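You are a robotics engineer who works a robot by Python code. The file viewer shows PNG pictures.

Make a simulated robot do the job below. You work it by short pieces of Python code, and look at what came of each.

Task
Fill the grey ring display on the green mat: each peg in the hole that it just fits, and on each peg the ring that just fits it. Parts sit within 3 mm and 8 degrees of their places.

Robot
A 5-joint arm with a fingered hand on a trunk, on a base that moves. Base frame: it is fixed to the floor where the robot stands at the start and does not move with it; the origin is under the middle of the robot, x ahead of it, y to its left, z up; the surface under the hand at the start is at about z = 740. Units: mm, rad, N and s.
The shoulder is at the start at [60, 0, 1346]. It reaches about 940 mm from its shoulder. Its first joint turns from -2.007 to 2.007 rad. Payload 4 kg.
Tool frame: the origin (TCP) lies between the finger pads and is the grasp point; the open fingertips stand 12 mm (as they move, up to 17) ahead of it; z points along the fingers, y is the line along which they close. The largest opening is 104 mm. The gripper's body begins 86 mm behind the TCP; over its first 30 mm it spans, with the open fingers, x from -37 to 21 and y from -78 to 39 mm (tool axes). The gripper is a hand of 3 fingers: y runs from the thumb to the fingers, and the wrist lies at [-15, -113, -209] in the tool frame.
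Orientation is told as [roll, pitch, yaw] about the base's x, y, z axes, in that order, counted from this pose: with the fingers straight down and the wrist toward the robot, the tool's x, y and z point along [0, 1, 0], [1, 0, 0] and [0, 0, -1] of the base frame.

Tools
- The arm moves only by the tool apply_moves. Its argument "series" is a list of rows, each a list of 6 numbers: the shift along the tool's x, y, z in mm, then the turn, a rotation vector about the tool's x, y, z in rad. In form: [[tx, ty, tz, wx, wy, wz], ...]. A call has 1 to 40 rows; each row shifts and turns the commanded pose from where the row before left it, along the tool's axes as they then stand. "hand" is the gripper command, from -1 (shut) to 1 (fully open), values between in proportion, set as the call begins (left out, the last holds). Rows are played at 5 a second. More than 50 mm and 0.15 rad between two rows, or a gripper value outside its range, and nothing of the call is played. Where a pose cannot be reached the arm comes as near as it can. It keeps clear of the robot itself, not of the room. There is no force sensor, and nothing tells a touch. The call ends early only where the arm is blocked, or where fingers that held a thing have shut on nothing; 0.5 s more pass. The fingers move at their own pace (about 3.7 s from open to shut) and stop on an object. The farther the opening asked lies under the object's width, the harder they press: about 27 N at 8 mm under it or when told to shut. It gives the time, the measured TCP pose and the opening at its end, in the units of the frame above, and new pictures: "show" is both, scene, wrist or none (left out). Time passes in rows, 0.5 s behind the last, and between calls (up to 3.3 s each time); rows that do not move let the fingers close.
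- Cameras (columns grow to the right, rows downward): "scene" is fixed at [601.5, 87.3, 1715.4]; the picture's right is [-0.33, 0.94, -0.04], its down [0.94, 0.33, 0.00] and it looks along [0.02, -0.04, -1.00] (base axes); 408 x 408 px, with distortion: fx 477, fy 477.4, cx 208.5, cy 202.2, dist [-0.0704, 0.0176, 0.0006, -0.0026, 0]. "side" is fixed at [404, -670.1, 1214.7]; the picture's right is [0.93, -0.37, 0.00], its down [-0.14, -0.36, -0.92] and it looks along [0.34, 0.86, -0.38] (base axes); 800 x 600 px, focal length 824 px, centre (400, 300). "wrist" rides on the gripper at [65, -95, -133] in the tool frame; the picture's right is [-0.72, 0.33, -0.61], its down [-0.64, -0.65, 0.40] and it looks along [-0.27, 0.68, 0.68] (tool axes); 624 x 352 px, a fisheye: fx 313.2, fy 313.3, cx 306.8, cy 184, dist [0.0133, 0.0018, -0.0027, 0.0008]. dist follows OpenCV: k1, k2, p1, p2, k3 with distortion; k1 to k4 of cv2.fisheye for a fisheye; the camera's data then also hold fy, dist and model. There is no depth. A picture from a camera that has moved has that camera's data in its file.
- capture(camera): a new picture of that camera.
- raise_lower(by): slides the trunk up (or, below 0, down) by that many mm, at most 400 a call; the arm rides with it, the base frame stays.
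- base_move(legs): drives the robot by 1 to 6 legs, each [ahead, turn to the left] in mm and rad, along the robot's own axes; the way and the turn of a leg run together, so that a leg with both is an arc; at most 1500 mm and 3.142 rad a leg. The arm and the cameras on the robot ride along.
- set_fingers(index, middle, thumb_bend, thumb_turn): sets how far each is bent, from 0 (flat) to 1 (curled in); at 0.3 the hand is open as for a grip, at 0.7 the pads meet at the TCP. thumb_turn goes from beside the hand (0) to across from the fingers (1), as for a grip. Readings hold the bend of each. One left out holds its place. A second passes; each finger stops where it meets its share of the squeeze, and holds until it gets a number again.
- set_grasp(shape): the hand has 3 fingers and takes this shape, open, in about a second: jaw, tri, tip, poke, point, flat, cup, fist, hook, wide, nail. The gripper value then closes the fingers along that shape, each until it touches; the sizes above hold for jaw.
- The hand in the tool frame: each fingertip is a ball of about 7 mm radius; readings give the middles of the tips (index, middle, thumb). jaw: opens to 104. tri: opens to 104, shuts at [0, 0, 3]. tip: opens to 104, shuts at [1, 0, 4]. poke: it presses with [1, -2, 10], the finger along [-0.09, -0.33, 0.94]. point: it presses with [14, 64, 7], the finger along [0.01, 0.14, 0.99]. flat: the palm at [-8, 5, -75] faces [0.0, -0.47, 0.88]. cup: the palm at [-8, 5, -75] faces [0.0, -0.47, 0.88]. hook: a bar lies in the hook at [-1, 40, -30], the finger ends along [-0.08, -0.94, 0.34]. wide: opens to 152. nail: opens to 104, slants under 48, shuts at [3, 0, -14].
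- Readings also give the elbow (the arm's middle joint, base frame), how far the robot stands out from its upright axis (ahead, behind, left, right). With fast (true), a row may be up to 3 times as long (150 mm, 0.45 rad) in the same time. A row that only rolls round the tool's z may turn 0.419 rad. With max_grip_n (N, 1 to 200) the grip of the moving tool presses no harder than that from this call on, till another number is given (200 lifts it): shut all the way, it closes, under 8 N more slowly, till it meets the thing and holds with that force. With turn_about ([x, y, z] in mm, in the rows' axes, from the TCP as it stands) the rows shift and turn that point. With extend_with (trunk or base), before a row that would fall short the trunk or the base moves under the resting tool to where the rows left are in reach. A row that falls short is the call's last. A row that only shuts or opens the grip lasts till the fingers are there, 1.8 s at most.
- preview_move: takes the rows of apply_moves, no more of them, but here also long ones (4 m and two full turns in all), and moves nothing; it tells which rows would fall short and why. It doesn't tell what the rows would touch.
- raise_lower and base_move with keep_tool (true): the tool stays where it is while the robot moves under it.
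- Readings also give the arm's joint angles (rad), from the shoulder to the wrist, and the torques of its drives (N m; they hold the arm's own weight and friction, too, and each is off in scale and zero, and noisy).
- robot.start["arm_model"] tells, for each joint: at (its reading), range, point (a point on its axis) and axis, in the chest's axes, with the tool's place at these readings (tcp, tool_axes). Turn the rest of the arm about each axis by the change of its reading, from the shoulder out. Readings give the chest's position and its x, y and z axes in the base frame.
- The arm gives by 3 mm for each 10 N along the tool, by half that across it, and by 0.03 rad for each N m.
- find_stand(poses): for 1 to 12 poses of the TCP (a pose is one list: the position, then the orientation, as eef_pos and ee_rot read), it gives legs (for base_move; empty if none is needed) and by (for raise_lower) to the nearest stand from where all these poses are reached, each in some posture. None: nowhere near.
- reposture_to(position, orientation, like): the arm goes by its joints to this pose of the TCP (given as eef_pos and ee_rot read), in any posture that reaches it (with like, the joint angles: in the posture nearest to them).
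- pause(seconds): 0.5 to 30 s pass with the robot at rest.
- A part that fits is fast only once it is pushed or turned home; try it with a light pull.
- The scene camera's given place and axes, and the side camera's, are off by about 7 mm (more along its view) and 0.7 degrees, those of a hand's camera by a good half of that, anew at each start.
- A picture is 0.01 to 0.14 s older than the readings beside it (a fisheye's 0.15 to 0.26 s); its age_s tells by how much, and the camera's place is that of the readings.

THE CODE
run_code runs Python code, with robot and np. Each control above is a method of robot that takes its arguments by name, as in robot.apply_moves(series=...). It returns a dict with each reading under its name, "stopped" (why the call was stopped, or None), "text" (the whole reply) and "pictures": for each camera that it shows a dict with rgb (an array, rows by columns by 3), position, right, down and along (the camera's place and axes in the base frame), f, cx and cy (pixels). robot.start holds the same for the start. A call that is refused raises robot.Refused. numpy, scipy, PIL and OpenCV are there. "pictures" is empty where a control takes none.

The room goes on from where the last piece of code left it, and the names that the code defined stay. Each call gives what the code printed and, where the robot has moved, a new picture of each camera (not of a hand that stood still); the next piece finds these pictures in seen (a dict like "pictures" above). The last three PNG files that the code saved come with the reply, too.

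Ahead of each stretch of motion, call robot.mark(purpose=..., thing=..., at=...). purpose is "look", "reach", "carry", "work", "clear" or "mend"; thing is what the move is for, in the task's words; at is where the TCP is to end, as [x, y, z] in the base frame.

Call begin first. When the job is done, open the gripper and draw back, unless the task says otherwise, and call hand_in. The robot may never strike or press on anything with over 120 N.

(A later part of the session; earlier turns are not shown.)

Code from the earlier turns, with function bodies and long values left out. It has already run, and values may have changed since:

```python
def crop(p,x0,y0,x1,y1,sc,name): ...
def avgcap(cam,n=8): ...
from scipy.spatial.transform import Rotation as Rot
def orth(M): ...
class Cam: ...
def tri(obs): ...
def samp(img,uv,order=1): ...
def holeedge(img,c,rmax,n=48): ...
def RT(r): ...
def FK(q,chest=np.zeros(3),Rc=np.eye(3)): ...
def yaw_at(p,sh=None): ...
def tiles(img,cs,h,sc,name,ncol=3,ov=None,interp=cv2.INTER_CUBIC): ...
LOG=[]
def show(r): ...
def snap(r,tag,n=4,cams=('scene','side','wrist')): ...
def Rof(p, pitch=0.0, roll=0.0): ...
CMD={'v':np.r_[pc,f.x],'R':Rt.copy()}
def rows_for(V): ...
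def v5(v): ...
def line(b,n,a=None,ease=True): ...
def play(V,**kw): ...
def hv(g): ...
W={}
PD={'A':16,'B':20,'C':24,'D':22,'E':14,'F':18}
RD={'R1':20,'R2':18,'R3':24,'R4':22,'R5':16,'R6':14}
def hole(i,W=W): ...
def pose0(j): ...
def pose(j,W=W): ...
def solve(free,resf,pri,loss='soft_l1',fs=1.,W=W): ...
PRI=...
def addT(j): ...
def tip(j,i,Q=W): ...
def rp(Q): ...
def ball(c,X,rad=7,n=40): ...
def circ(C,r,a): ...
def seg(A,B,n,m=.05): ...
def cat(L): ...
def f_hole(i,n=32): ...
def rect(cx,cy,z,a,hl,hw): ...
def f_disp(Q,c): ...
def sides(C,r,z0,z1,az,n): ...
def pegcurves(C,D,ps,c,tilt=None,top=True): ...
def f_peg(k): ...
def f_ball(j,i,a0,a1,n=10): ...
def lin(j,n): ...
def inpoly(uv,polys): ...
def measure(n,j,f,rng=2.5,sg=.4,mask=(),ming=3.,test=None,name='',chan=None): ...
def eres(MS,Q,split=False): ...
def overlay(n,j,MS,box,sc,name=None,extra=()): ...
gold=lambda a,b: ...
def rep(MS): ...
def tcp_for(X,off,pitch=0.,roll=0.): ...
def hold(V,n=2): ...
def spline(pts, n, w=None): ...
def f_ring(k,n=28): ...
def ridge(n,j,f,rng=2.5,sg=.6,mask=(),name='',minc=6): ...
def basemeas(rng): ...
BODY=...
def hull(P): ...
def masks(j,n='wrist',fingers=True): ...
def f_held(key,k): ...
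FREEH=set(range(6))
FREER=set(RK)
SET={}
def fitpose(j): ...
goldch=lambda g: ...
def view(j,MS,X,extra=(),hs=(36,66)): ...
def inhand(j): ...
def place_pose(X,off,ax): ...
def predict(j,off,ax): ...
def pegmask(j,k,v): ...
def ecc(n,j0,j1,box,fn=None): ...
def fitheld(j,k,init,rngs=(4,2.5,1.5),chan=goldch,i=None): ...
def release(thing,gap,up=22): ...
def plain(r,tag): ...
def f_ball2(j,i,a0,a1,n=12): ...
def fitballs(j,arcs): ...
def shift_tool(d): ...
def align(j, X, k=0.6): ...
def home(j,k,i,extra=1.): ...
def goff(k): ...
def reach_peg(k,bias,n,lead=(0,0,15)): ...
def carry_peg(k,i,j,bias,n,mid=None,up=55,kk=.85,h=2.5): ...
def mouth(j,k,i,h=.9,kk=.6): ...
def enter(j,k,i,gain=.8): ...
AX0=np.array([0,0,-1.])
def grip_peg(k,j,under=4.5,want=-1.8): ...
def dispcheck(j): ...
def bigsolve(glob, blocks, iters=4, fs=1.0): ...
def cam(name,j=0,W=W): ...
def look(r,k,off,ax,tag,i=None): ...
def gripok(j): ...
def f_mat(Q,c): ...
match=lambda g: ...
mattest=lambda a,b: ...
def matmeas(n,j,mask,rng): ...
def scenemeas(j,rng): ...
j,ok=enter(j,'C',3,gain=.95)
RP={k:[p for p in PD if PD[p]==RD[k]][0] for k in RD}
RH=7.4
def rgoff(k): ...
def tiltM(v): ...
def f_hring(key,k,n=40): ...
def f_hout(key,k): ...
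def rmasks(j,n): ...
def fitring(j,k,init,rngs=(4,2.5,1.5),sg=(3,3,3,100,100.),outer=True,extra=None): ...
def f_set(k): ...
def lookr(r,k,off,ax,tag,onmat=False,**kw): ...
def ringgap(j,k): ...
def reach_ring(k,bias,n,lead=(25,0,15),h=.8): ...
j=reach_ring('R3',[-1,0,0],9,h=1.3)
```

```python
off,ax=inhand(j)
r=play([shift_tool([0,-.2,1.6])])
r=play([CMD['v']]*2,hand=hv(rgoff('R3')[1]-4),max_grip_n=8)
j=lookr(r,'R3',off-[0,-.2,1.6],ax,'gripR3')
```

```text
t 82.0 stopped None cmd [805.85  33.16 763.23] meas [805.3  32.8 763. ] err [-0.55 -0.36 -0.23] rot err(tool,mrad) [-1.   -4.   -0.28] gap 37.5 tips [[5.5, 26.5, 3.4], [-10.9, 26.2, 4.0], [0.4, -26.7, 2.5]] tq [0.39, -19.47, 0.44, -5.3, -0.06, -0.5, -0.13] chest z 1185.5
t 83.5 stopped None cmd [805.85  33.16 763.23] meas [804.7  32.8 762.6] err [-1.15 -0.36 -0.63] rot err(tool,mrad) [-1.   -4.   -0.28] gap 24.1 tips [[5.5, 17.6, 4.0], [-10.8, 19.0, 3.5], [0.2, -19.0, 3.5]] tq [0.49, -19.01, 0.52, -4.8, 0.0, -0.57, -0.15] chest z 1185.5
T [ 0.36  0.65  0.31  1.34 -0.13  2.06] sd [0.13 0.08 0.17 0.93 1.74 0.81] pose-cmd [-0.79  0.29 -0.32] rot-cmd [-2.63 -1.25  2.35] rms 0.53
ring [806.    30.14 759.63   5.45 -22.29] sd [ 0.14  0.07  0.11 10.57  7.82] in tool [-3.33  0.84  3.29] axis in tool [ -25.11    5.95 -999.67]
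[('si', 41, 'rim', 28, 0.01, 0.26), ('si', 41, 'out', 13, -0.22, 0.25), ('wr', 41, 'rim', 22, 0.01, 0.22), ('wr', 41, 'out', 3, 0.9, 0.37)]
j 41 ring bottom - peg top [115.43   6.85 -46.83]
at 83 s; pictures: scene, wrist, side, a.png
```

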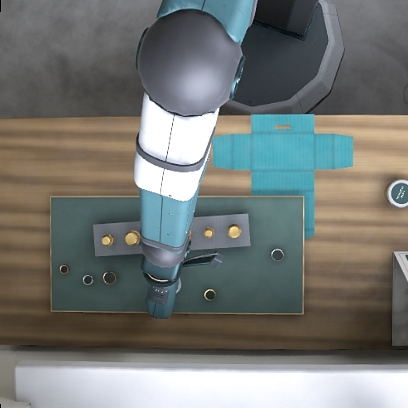

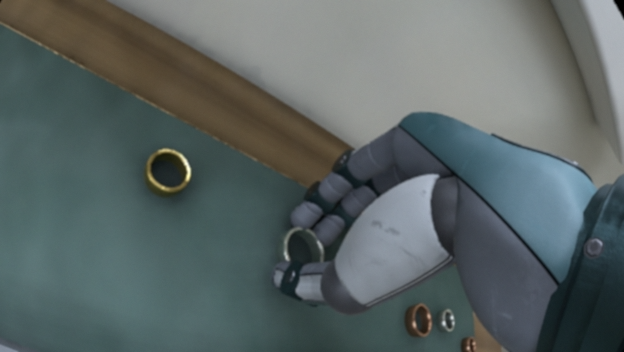

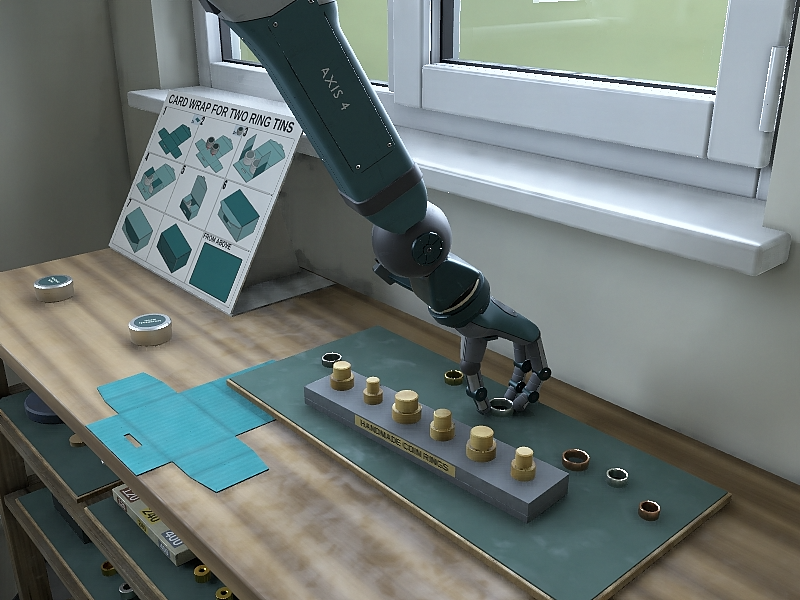

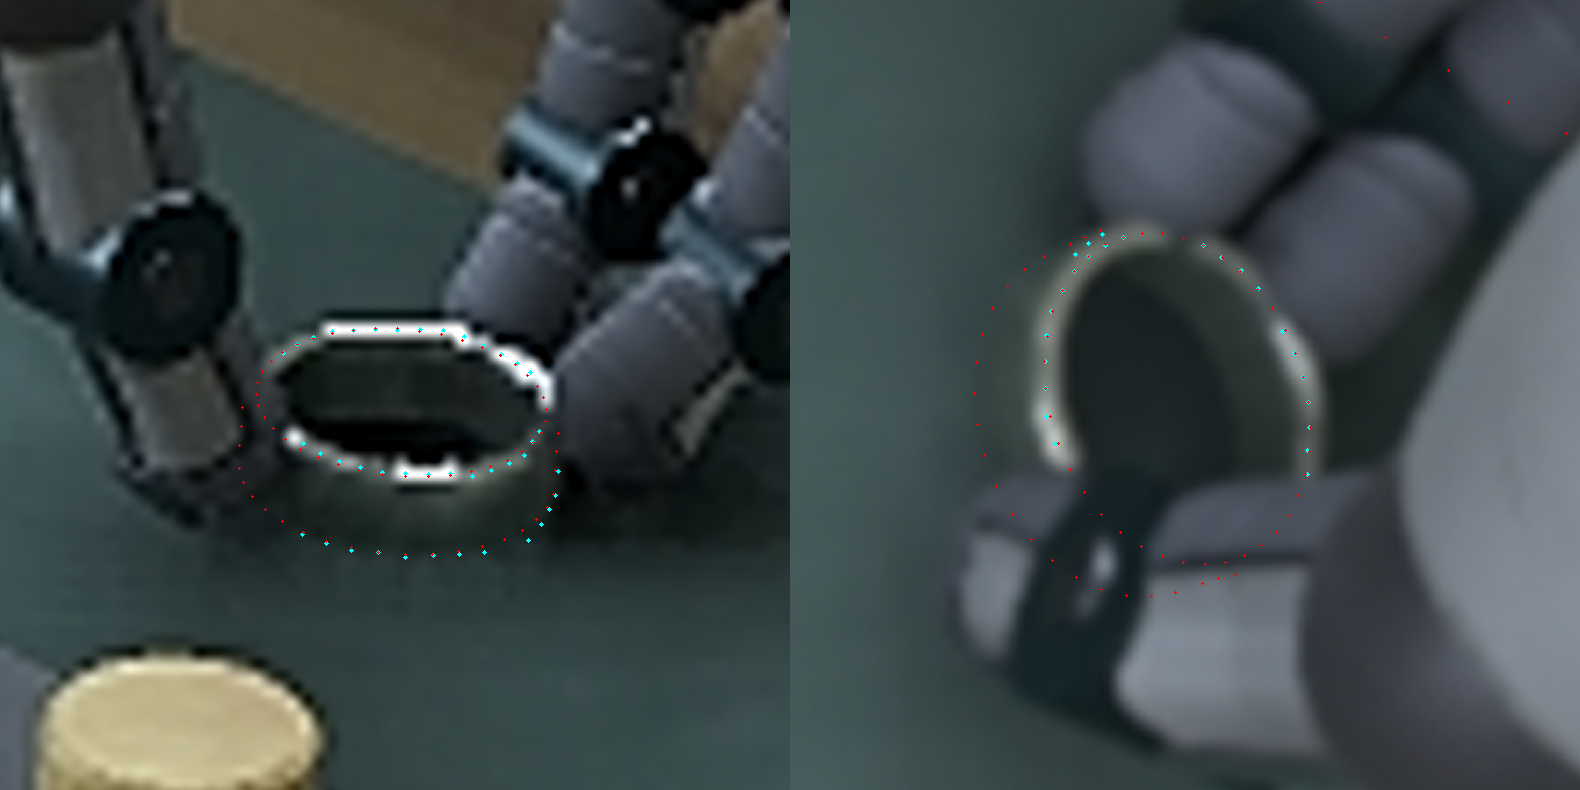

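```python
off,ax=inhand(j); robot.mark(purpose='carry',thing='24 mm ring',at=(hole(3)+[0,3,23]).tolist())
r=play(hold(line(CMD['v']+[0,0,14,0,0],2),2)); j=lookr(r,'R3',off,ax,'liftR3')
def fitset(k,obs):
    for rng in(2,1.5):
        MS=[measure(n,jj,f_set(k),rng*(1.5 if n=='wrist' else 1),sg=.5,mask=masks(jj,n) if n=='wrist' else [],test=gold,name='S'+k,ming=2,chan=goldch) for n,jj in obs]; MS=[m for m in MS if m['ok'].sum()>2]
        sd=solve(['S'+k],lambda Q:eres(MS,Q),PRI)
    print(k,W['S'+k]-hole(SET[k]),sd['S'+k],[int(m['ok'].sum()) for m in MS]); return MS
for k,obs in{'A':[('scene',40),('wrist',37)],'D':[('scene',35),('wrist',26),('wrist',27)],'F':[('scene',35)],'C':[],'E':[('scene',40),('wrist',37),('wrist',32)],'B':[('scene',40),('wrist',37),('wrist',32)]}.items(): fitset(k,[('side',40)]+obs)
```

```text
t 84.8 stopped None cmd [805.85  33.16 777.23] meas [804.7  33.4 777.9] err [-1.15  0.24  0.67] rot err(tool,mrad) [-1.   -4.   -0.28] gap 22.6 tips [[5.5, 17.6, 4.0], [-10.8, 19.0, 3.5], [0.2, -19.0, 3.5]] tq [0.88, -19.77, 0.12, -6.15, -0.01, -0.67, -0.1] chest z 1185.5
T [ 0.32  0.06 -1.17  2.2   0.23  1.85] sd [0.12 0.08 0.18 0.94 1.73 0.75] pose-cmd [-0.83  0.3  -0.51] rot-cmd [-1.77 -0.88  2.13] rms 0.48
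ring [806.15  30.43 772.85   6.4  -12.35] sd [0.14 0.07 0.1  9.75 7.47] in tool [-3.05  1.04  3.88] axis in tool [ -14.33    6.86 -999.87]
[('si', 42, 'rim', 27, 0.0, 0.19), ('si', 42, 'out', 16, 0.1, 0.26), ('wr', 42, 'rim', 22, -0.02, 0.27), ('wr', 42, 'out', 4, 0.88, 0.42)]
j 42 ring bottom - peg top [115.57   7.06 -33.61]
A [  0.38   0.31 -12.75] [0.1  0.12 0.12] [34, 23, 27]
D [ -0.18  -0.28 -12.33] [0.09 0.07 0.12] [34, 23, 31, 33]
F [ -0.13  -0.25 -12.7 ] [0.14 0.2  0.18] [34, 23]
C [  0.02   0.07 -12.41] [0.15 0.26 0.2 ] [34]
E [ -0.07   0.33 -12.43] [0.09 0.05 0.14] [34, 23, 34, 32]
B [ -0.14   0.03 -12.41] [0.1  0.09 0.16] [34, 23, 31, 23]
at 85 s; pictures: scene, wrist, side, a.png
```

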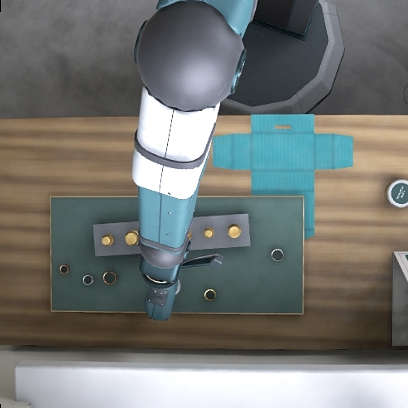

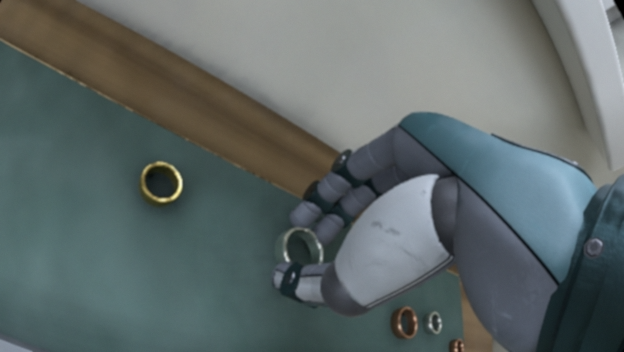

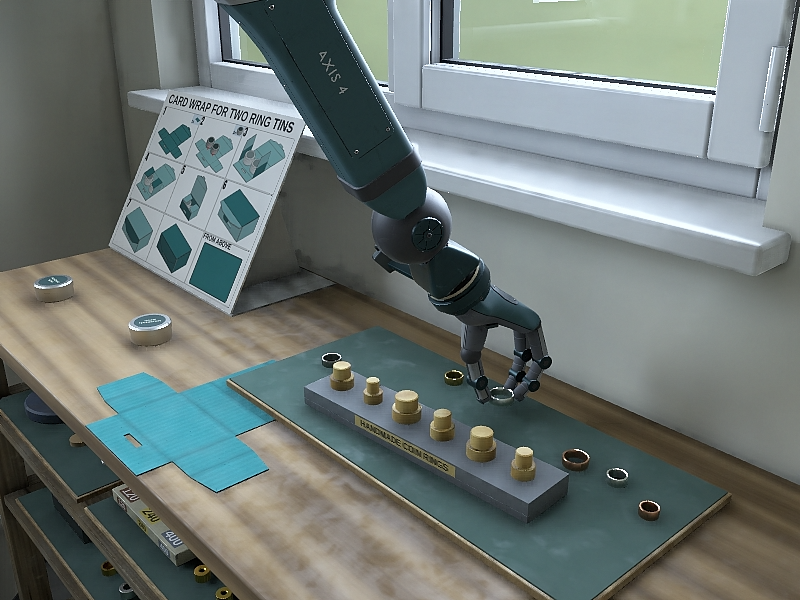

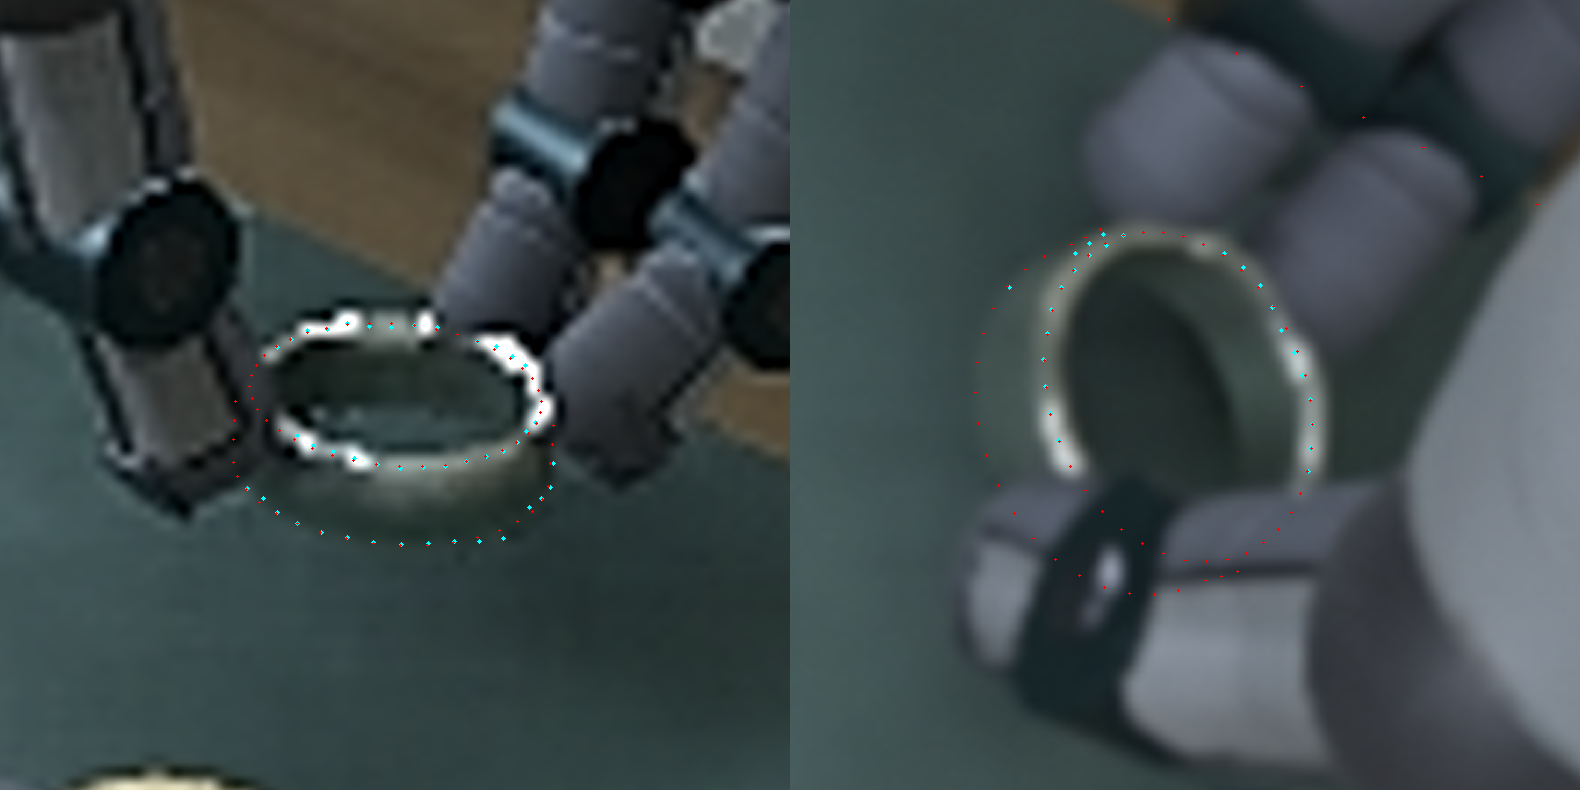

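```python
def clearance(V,gap=30):
    P=np.array([CMD['v']]+list(V)); worst=99
    for a,b in zip(P[:-1],P[1:]):
        for t in np.linspace(0,1,8):
            v=a+(b-a)*t; R=Rof(v[:3],v[3],v[4])
            for o,rad in(([0,-gap/2-7.5,3],9),([6,gap/2+7,3.7],8),([-11,gap/2+7,3.7],8),([-2,1,4],15)):
                X=v[:3]+R@o
                for k,i in SET.items():
                    if np.linalg.norm(X[:2]-hole(i)[:2])<rad+PD[k]/2+1 and np.linalg.norm(v[:2]-P[-1][:2])>2.5: worst=min(worst,X[2]-8.5-799)
    return worst
def carry_ring(k,j,bias,n,h=2.5,mid=None):
    off,ax=inhand(j); top=W['S'+RP[k]]+[0,0,W['ps'][5]]
    tgt=place_pose(top+[0,0,7.7+h],off,ax)-np.r_[bias,0,0]
    robot.mark(purpose='carry',thing='%d mm ring'%RD[k],at=(tgt[:3]-[0,0,16]).tolist())
    c=CMD['v']; P=[np.r_[c[:2],835,c[3:]]]+([] if mid is None else [np.r_[m,(c[3:]+tgt[3:])/2] for m in mid])+[tgt+[0,0,26,0,0],tgt]
    V=spline(P,n); cl=clearance(V); print('clear',cl); assert cl>4
    r=play(hold(V,3)); return lookr(r,k,off,ax,'above'+k)
j=carry_ring('R3',j,[-.6,-.3,-.5],9)
```

```text
clear 8.115237532329047
t 87.7 stopped None cmd [689.95  26.9  813.48] meas [688.5  27.9 812.5] err [-1.45  1.   -0.98] rot err(tool,mrad) [ 3.84 -1.66 -1.62] gap 20.5 tips [[5.5, 17.6, 4.0], [-10.8, 19.0, 3.5], [-0.7, -19.7, 3.7]] tq [0.76, -16.87, 0.27, -4.04, -0.05, -0.67, -0.11] chest z 1185.5
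T [ 0.49 -0.33  0.06  0.31  2.13  0.64] sd [0.05 0.07 0.1  0.43 0.81 0.34] pose-cmd [-0.97  0.67 -0.91] rot-cmd [-1.53  5.92  2.2 ] rms 0.38
ring [689.39  24.49 808.21  -6.01  46.58] sd [ 0.12  0.07  0.1  10.54  8.53] in tool [-3.02  0.26  4.4 ] axis in tool [  31.2    -3.05 -999.51]
[('si', 43, 'rim', 31, 0.01, 0.34), ('si', 43, 'out', 17, -0.29, 0.57), ('wr', 43, 'rim', 24, 0.05, 0.37), ('wr', 43, 'out', 10, 0.59, 0.28)]
j 43 ring bottom - peg top [-1.11  0.6   1.58]
at 88 s; pictures: scene, wrist, side, a.png
```

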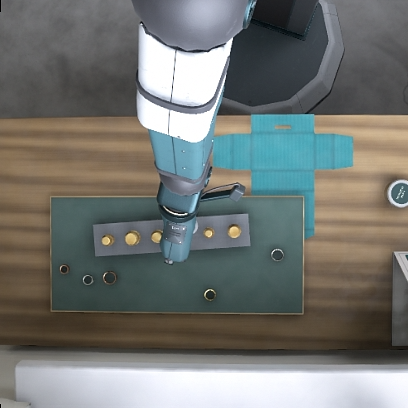

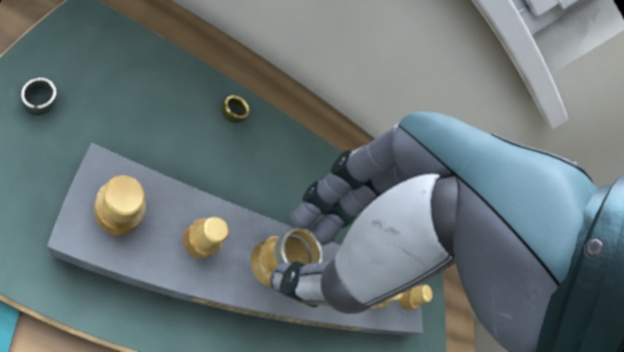

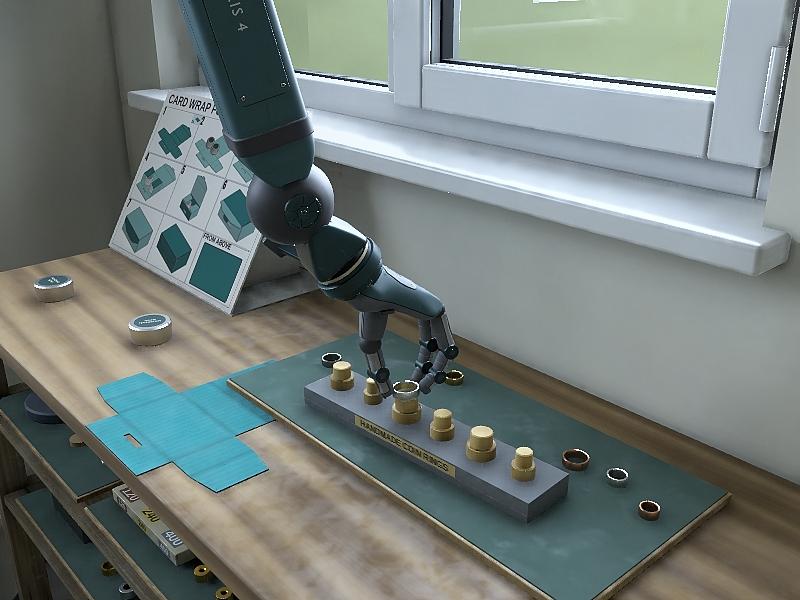

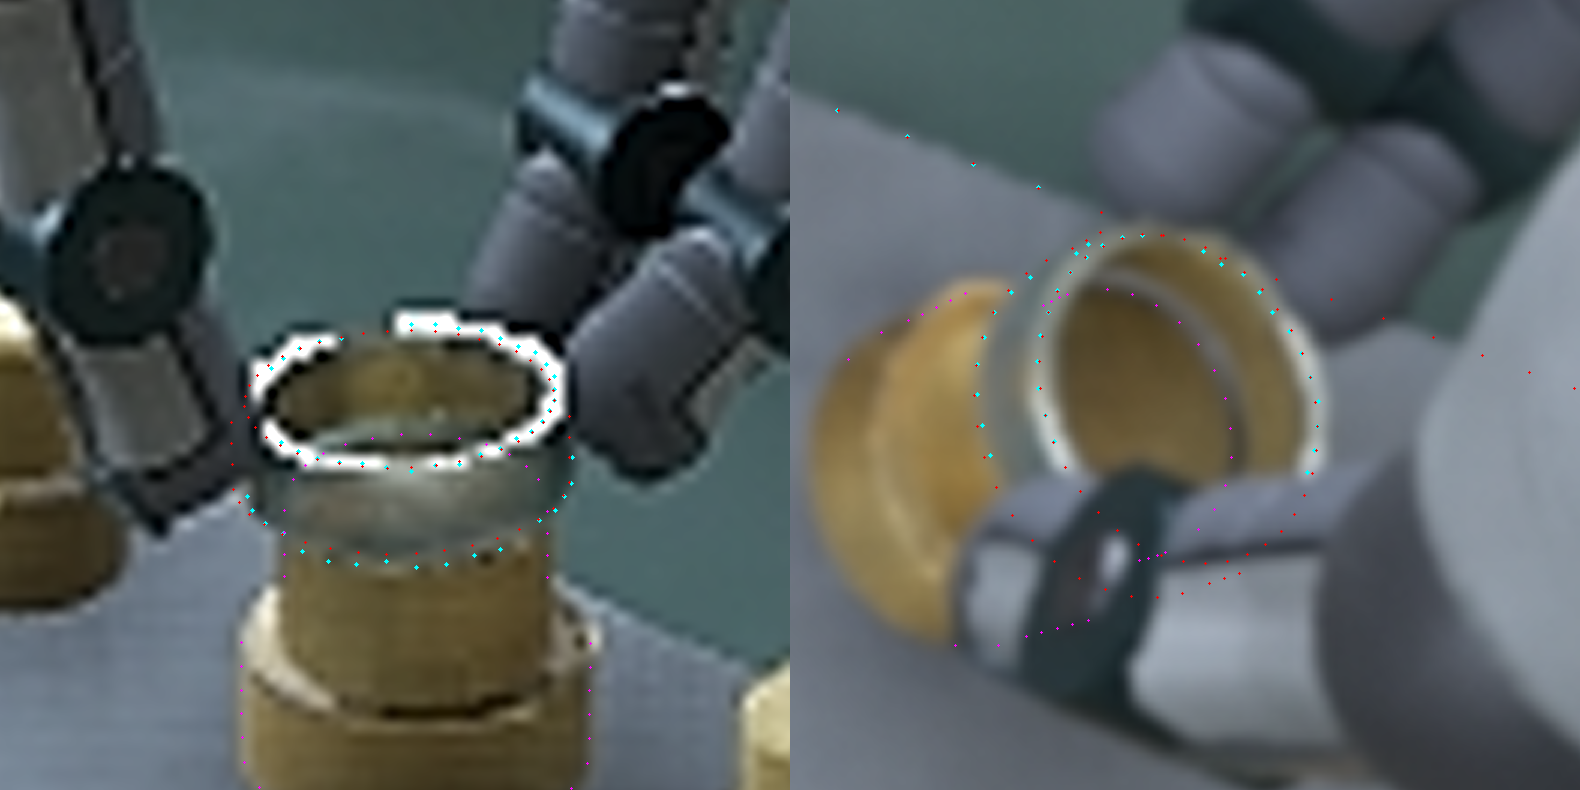

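```python
def ring_enter(j,k,kk=.8,depth=3.5):
    off,ax=inhand(j); top=W['S'+RP[k]]+[0,0,W['ps'][5]]; d=ringgap(j,k); h=min(d[2],1.5)
    g=align(j,top+[0,0,7.7+h],kk); print(g-CMD['v'])
    r=play(hold([g,g+[0,0,-h-.6,0,0],g+[0,0,-h-depth,0,0]],1)); j2=lookr(r,k,off,ax,'on'+k)
    return j2,ringgap(j2,k)[2]<-1.8 and np.hypot(*W['P%d'%j2][3:])<90
j,ok=ring_enter(j,'R3'); print(ok)
```

```text
[ 1.34 -1.1   0.04  0.    0.06]
t 88.8 stopped None cmd [691.29  25.79 808.52] meas [690.9  25.7 807.7] err [-0.39 -0.09 -0.82] rot err(tool,mrad) [ 3.72 -4.1  -3.99] gap 22.5 tips [[5.5, 17.6, 4.0], [-10.8, 19.0, 3.5], [-0.5, -19.4, 2.9]] tq [1.08, -17.19, 0.74, -3.66, -0.01, -0.58, -0.17] chest z 1185.5
T [-0.52 -0.25  1.02  0.03  1.53  0.29] sd [0.05 0.07 0.1  0.43 0.83 0.34] pose-cmd [-0.91 -0.35  0.2 ] rot-cmd [-4.03  5.21  4.35] rms 0.42
ring [690.6   22.72 804.26   7.22  -4.97] sd [ 0.12  0.08  0.1  10.12  8.04] in tool [-2.81  0.25  4.4 ] axis in tool [  14.11    5.73 -999.88]
[('si', 44, 'rim', 32, 0.04, 0.23), ('si', 44, 'out', 18, -0.52, 0.49), ('wr', 44, 'rim', 22, 0.04, 0.39), ('wr', 44, 'out', 10, 0.48, 0.36)]
j 44 ring bottom - peg top [-0.   -0.78 -2.39]
True
at 89 s; pictures: scene, wrist, side, a.png
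```

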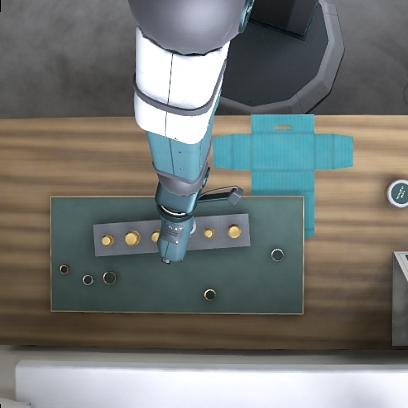

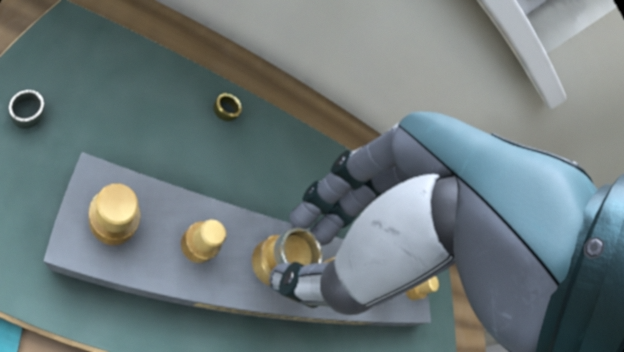

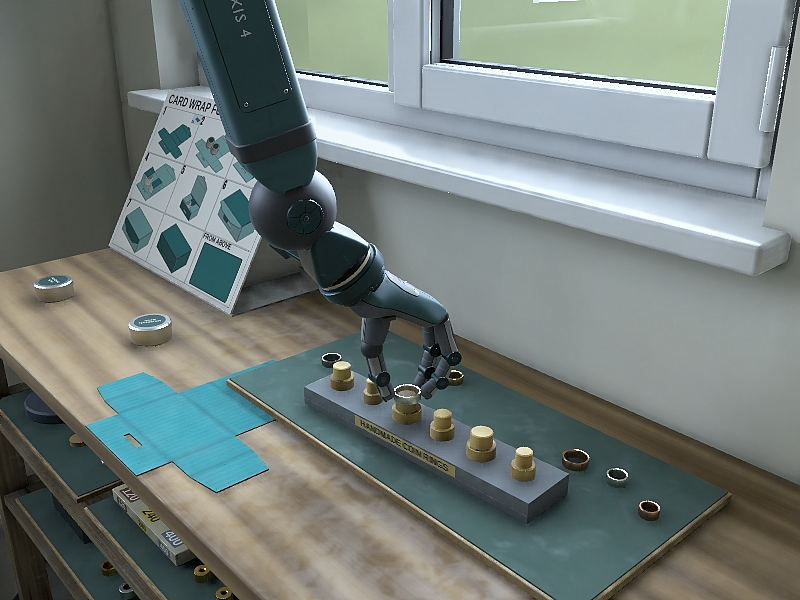

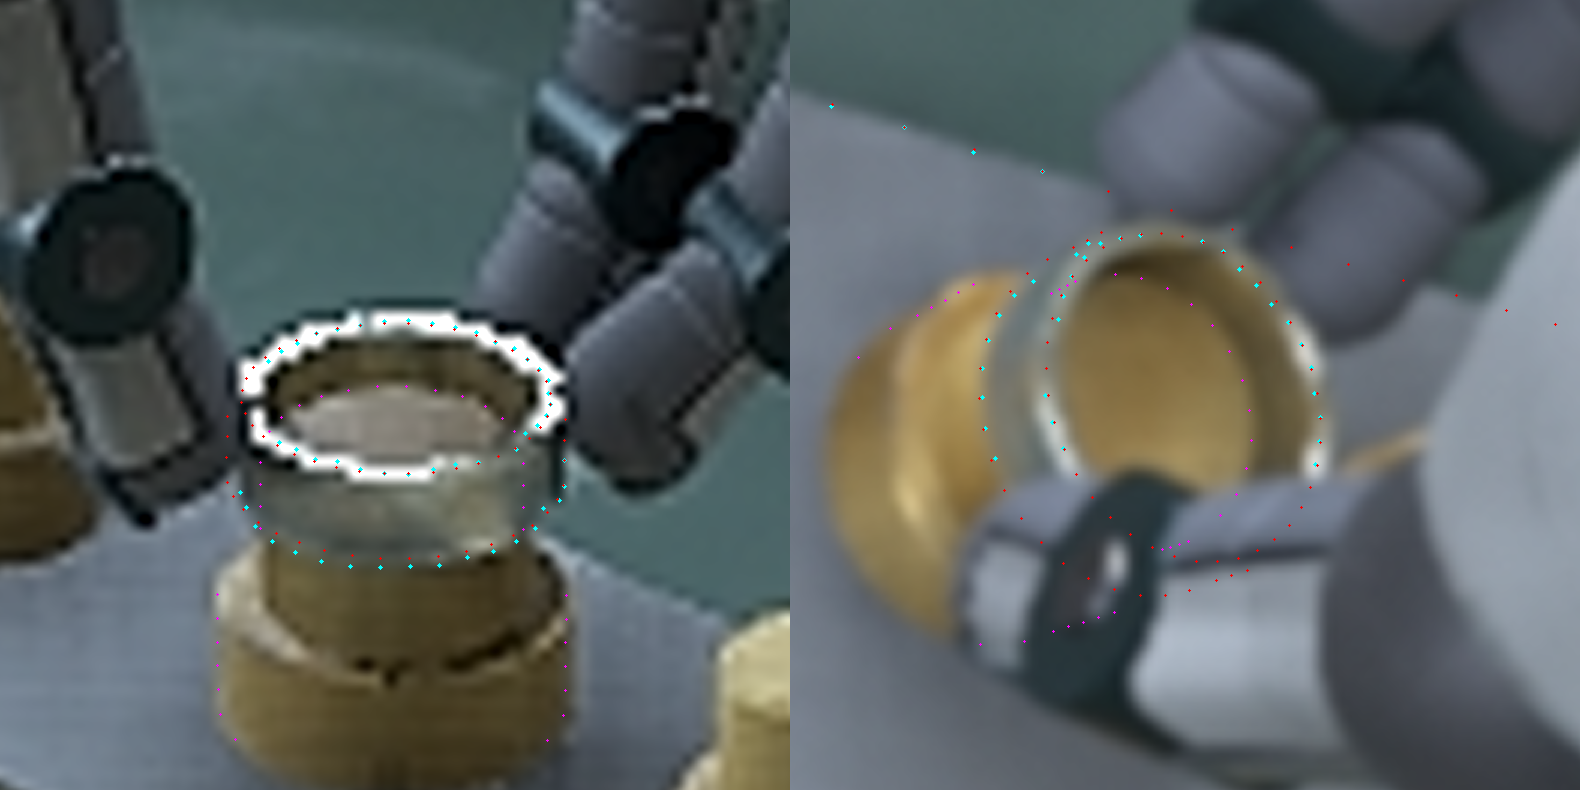

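```python
def ring_home(j,k,depth=15.6):
    off,ax=inhand(j); d=ringgap(j,k)
    r=play(hold(line(CMD['v']+np.r_[-.75*d[:2],-(depth+d[2]),0,0],4),1)); return lookr(r,k,off,ax,'home'+k,extra=lambda n:[pegtopmask(n,len(LOG)-1,RP[k])])
def pegtopmask(n,j,k,z0=33):
    c=cam(n,j); return hull(np.vstack([c.proj(circ(W['S'+k]+[0,0,z],PD[k]/2+dr,np.linspace(0,6.28,24))[0]) for z,dr in((z0,0),(39,.5))]))
j=ring_home(j,'R3')
```

```text
t 89.9 stopped None cmd [691.29  26.38 795.3 ] meas [691.8  26.3 795.5] err [ 0.51 -0.08  0.2 ] rot err(tool,mrad) [ 1.7  -4.1  -2.95] gap 22.8 tips [[5.5, 17.6, 4.0], [-10.8, 19.0, 3.5], [-0.5, -19.4, 2.9]] tq [0.72, -15.62, 0.44, -2.85, -0.07, -0.56, -0.15] chest z 1185.6
T [-0.84 -0.35  1.42  0.36  2.65  0.53] sd [0.04 0.06 0.1  0.46 0.8  0.33] pose-cmd [-0.34 -0.43  1.62] rot-cmd [-3.73  4.33  3.5 ] rms 0.45
ring [691.57  23.94 792.88   7.54 -52.85] sd [ 0.21  0.21  0.22 21.63 20.52] in tool [-2.08  0.63  4.01] axis in tool [ -33.44    7.33 -999.41]
[('si', 45, 'rim', 17, 0.0, 0.32), ('si', 45, 'out', 13, -0.1, 0.47), ('wr', 45, 'rim', 3, -0.08, 0.38), ('wr', 45, 'out', 7, -0.15, 0.96)]
j 45 ring bottom - peg top [  0.96   0.81 -13.76]
at 90 s; pictures: scene, wrist, side, a.png
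```

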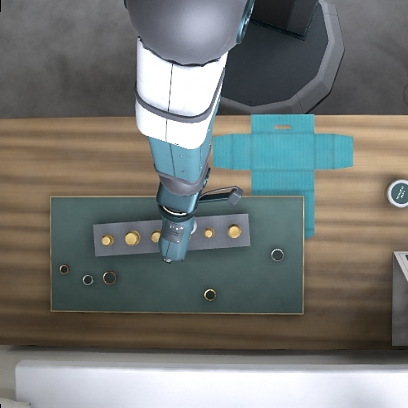

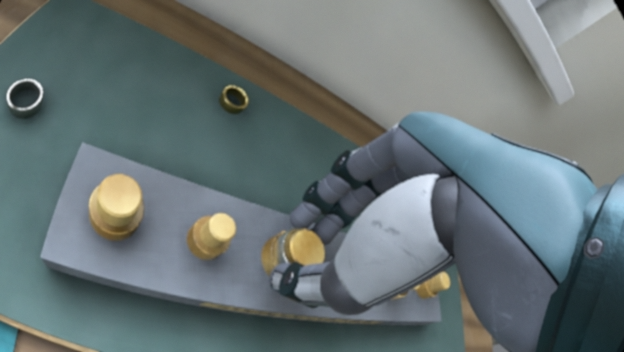

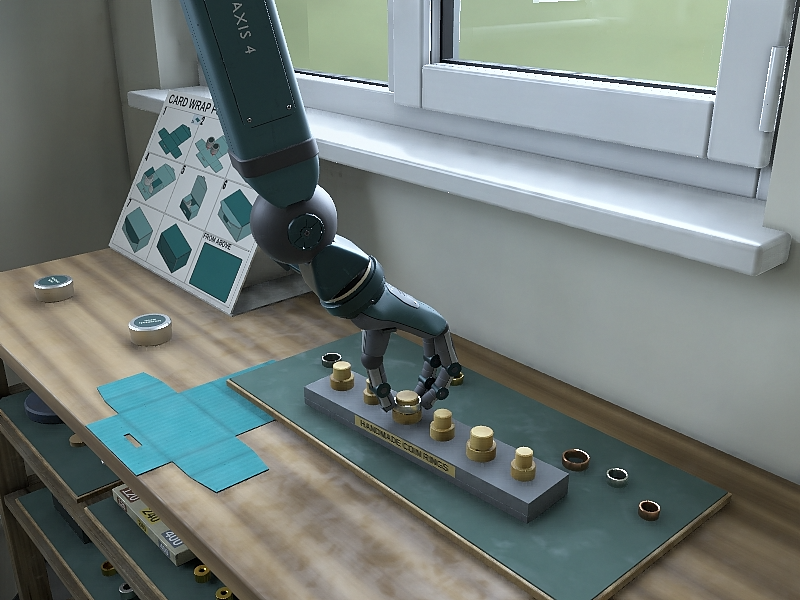

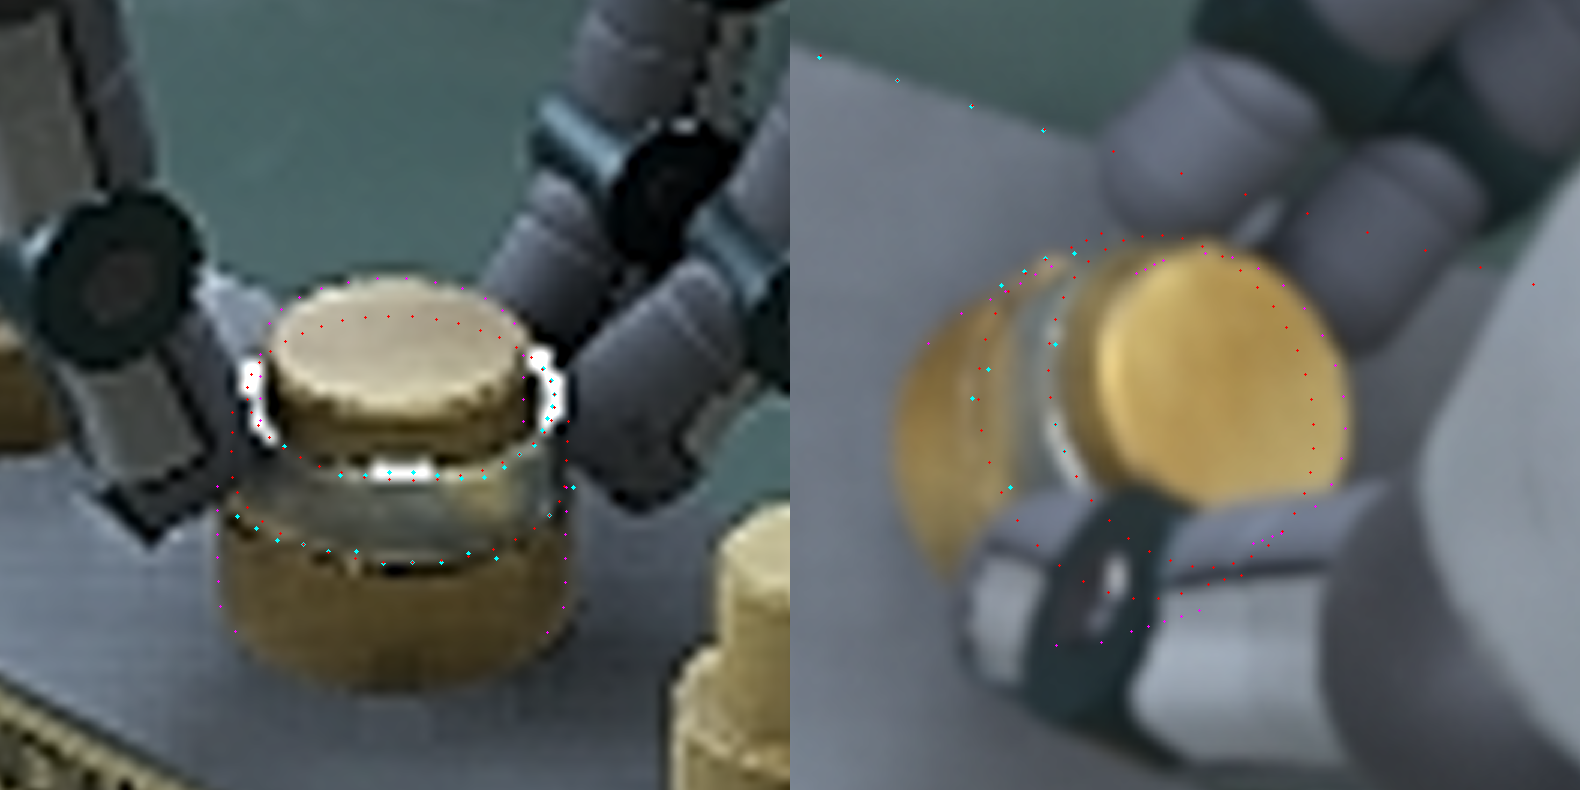

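```python
AXR=np.array([-.015,0,-1.]);AXR/=np.linalg.norm(AXR)
def reach_ring(k,bias,n,lead=(25,0,15),h=.6):
    off,gap=rgoff(k); g=place_pose(np.r_[W[k],W['zm']+RH+h],off,AXR)-np.r_[bias,0,0]
    robot.mark(purpose='reach',thing='%d mm ring'%RD[k],at=g[:3].tolist())
    V=spline([CMD['v']+np.r_[lead,0,0],g+[0,0,68,0,0],g+[0,0,40,0,0],g],n); cl=clearance(V,38); print('clear',cl); assert cl>4
    r=play(hold(V,2),hand=hv(gap+11)); FREER.discard(k); print('want',off)
    return lookr(r,k,off,AXR,'at'+k,onmat=True)
release('24 mm ring',37,up=23)
j=reach_ring('R1',[-.9,0,-.9],10,lead=(0,25,12))
crop(LOG[j]['side'],320,345,560,495,6,'b.png')
```

```text
t 91.6 stopped None cmd [691.29  26.38 818.3 ] meas [689.5  26.7 817.7] err [-1.79  0.32 -0.6 ] rot err(tool,mrad) [ 3.72 -4.1  -3.9 ] gap 35.0 tips [[5.4, 25.9, 3.6], [-11.3, 25.4, 4.4], [0.1, -25.6, 2.4]] tq [1.0, -16.99, 0.5, -4.11, 0.0, -0.54, -0.15] chest z 1185.5
clear 6.763068279840695
t 94.2 stopped None cmd [667.45 214.87 765.  ] meas [666.7 213.9 764.6] err [-0.75 -0.97 -0.4 ] rot err(tool,mrad) [2.02 1.   1.7 ] gap 32.1 tips [[6.0, 22.5, 4.5], [-10.9, 24.4, 3.4], [-0.3, -24.4, 2.7]] tq [0.49, -18.01, 0.61, -2.94, -0.08, -0.59, -0.14] chest z 1185.5
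want [-2.    1.25  4.2 ]
T [-0.36  1.04 -0.84 -1.9   2.25 -1.11] sd [0.18 0.06 0.22 1.5  1.58 0.79] pose-cmd [-1.11  0.08 -1.24] rot-cmd [-1.73  4.47 -2.84] rms 0.45
ring [668.42 213.2  759.56  -0.65   0.17] sd [0.12 0.07 0.12 2.84 2.9 ] in tool [-2.34  1.28  4.23] axis in tool [ -14.5    -5.33 -999.88]
[('si', 46, 'rim', 28, 0.1, 0.2), ('si', 46, 'out', 16, -0.09, 0.58), ('wr', 46, 'rim', 32, 0.03, 0.25), ('wr', 46, 'out', 13, -0.17, 0.78)]
j 46 ring bottom - peg top [ 17.88  98.   -47.08]
at 94 s; pictures: scene, wrist, side, a.png, b.png
```

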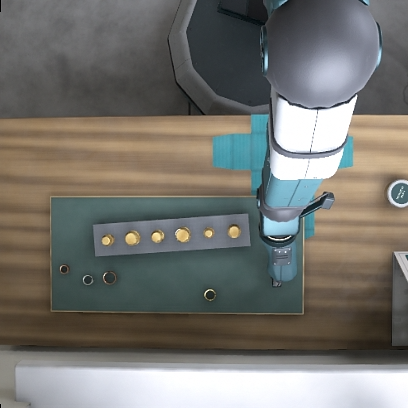

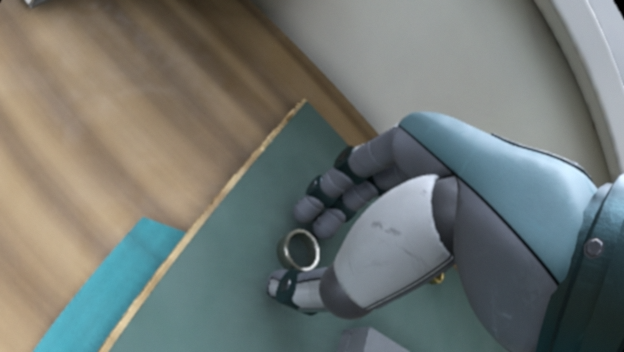

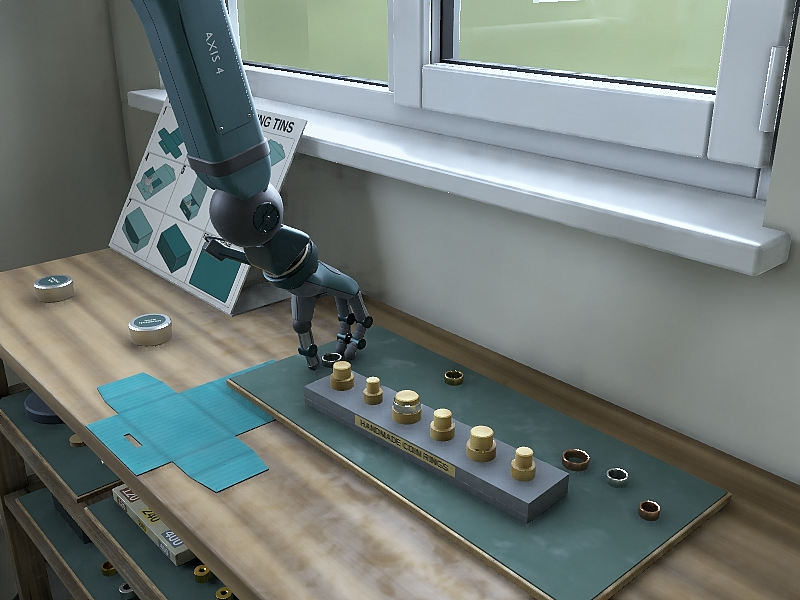

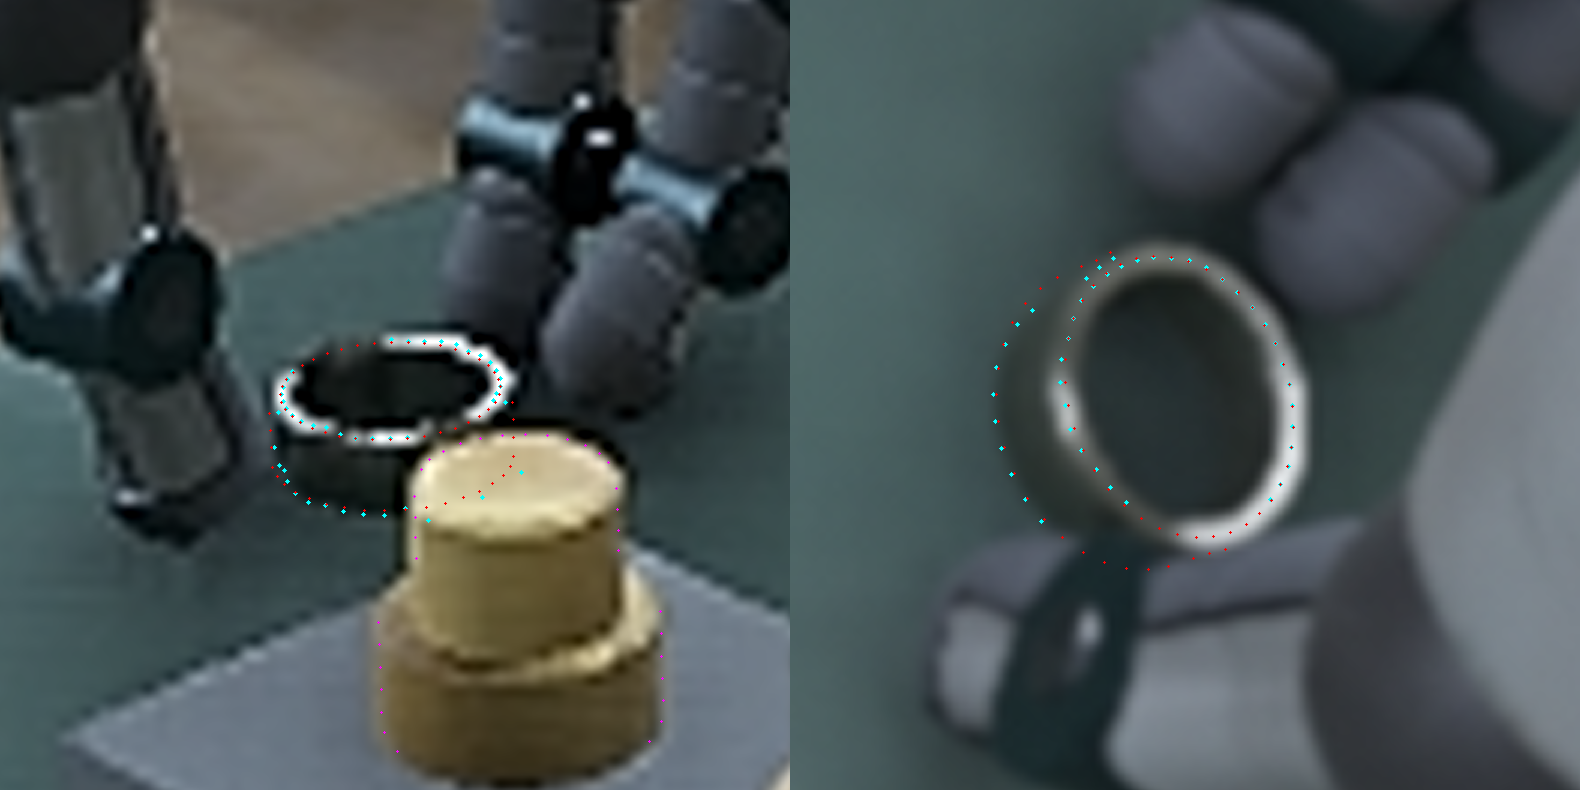

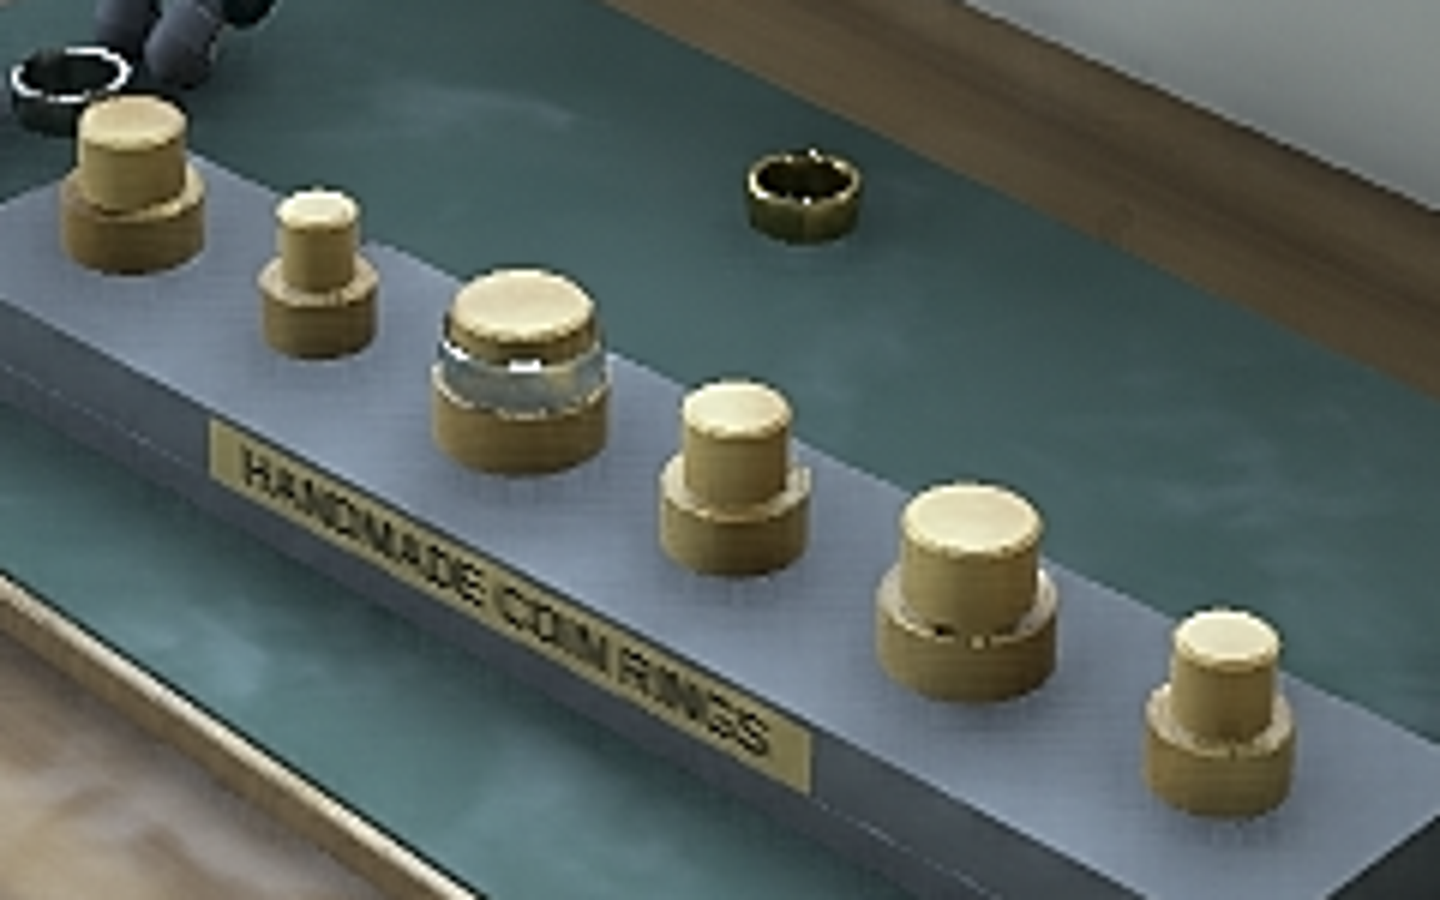

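```python
def grip_ring(k,j,want=(-1.5,1.2,2.7),under=4):
    off,ax=inhand(j); d=off-np.array(want); g=shift_tool(d)
    r=play([g]*5,hand=hv(rgoff(k)[1]-under),max_grip_n=8)
    return lookr(r,k,np.array(want)+[-.7,0,.6],ax,'grip'+k)
j=grip_ring('R1',j)
```

```text
t 95.2 stopped None cmd [667.85 214.1  763.49] meas [667.8 215.1 764.4] err [-0.05  1.    0.91] rot err(tool,mrad) [-3.98  1.    1.24] gap 20.7 tips [[6.0, 17.0, 3.8], [-11.4, 17.6, 4.0], [-0.2, -14.8, 2.0]] tq [0.58, -15.29, 0.39, -1.61, -0.01, 0.32, -0.26] chest z 1185.5
T [ 0.04  0.15 -1.18 -1.48  2.56 -1.69] sd [0.17 0.06 0.19 1.5  1.56 0.78] pose-cmd [-0.02  1.15 -0.27] rot-cmd [ 0.95 -0.76 -2.87] rms 0.34
ring [671.14 213.96 759.55 -14.17  -9.46] sd [ 0.25  0.09  0.23 12.51 15.98] in tool [-2.39  2.57  3.71] axis in tool [ -17.83  -15.62 -999.72]
[('si', 47, 'rim', 9, -0.03, 0.17), ('si', 47, 'out', 8, -0.21, 0.41), ('wr', 47, 'rim', 19, 0.02, 0.2), ('wr', 47, 'out', 11, 0.25, 0.6)]
j 47 ring bottom - peg top [ 20.7   98.84 -47.09]
at 95 s; pictures: scene, wrist, side, a.png
```

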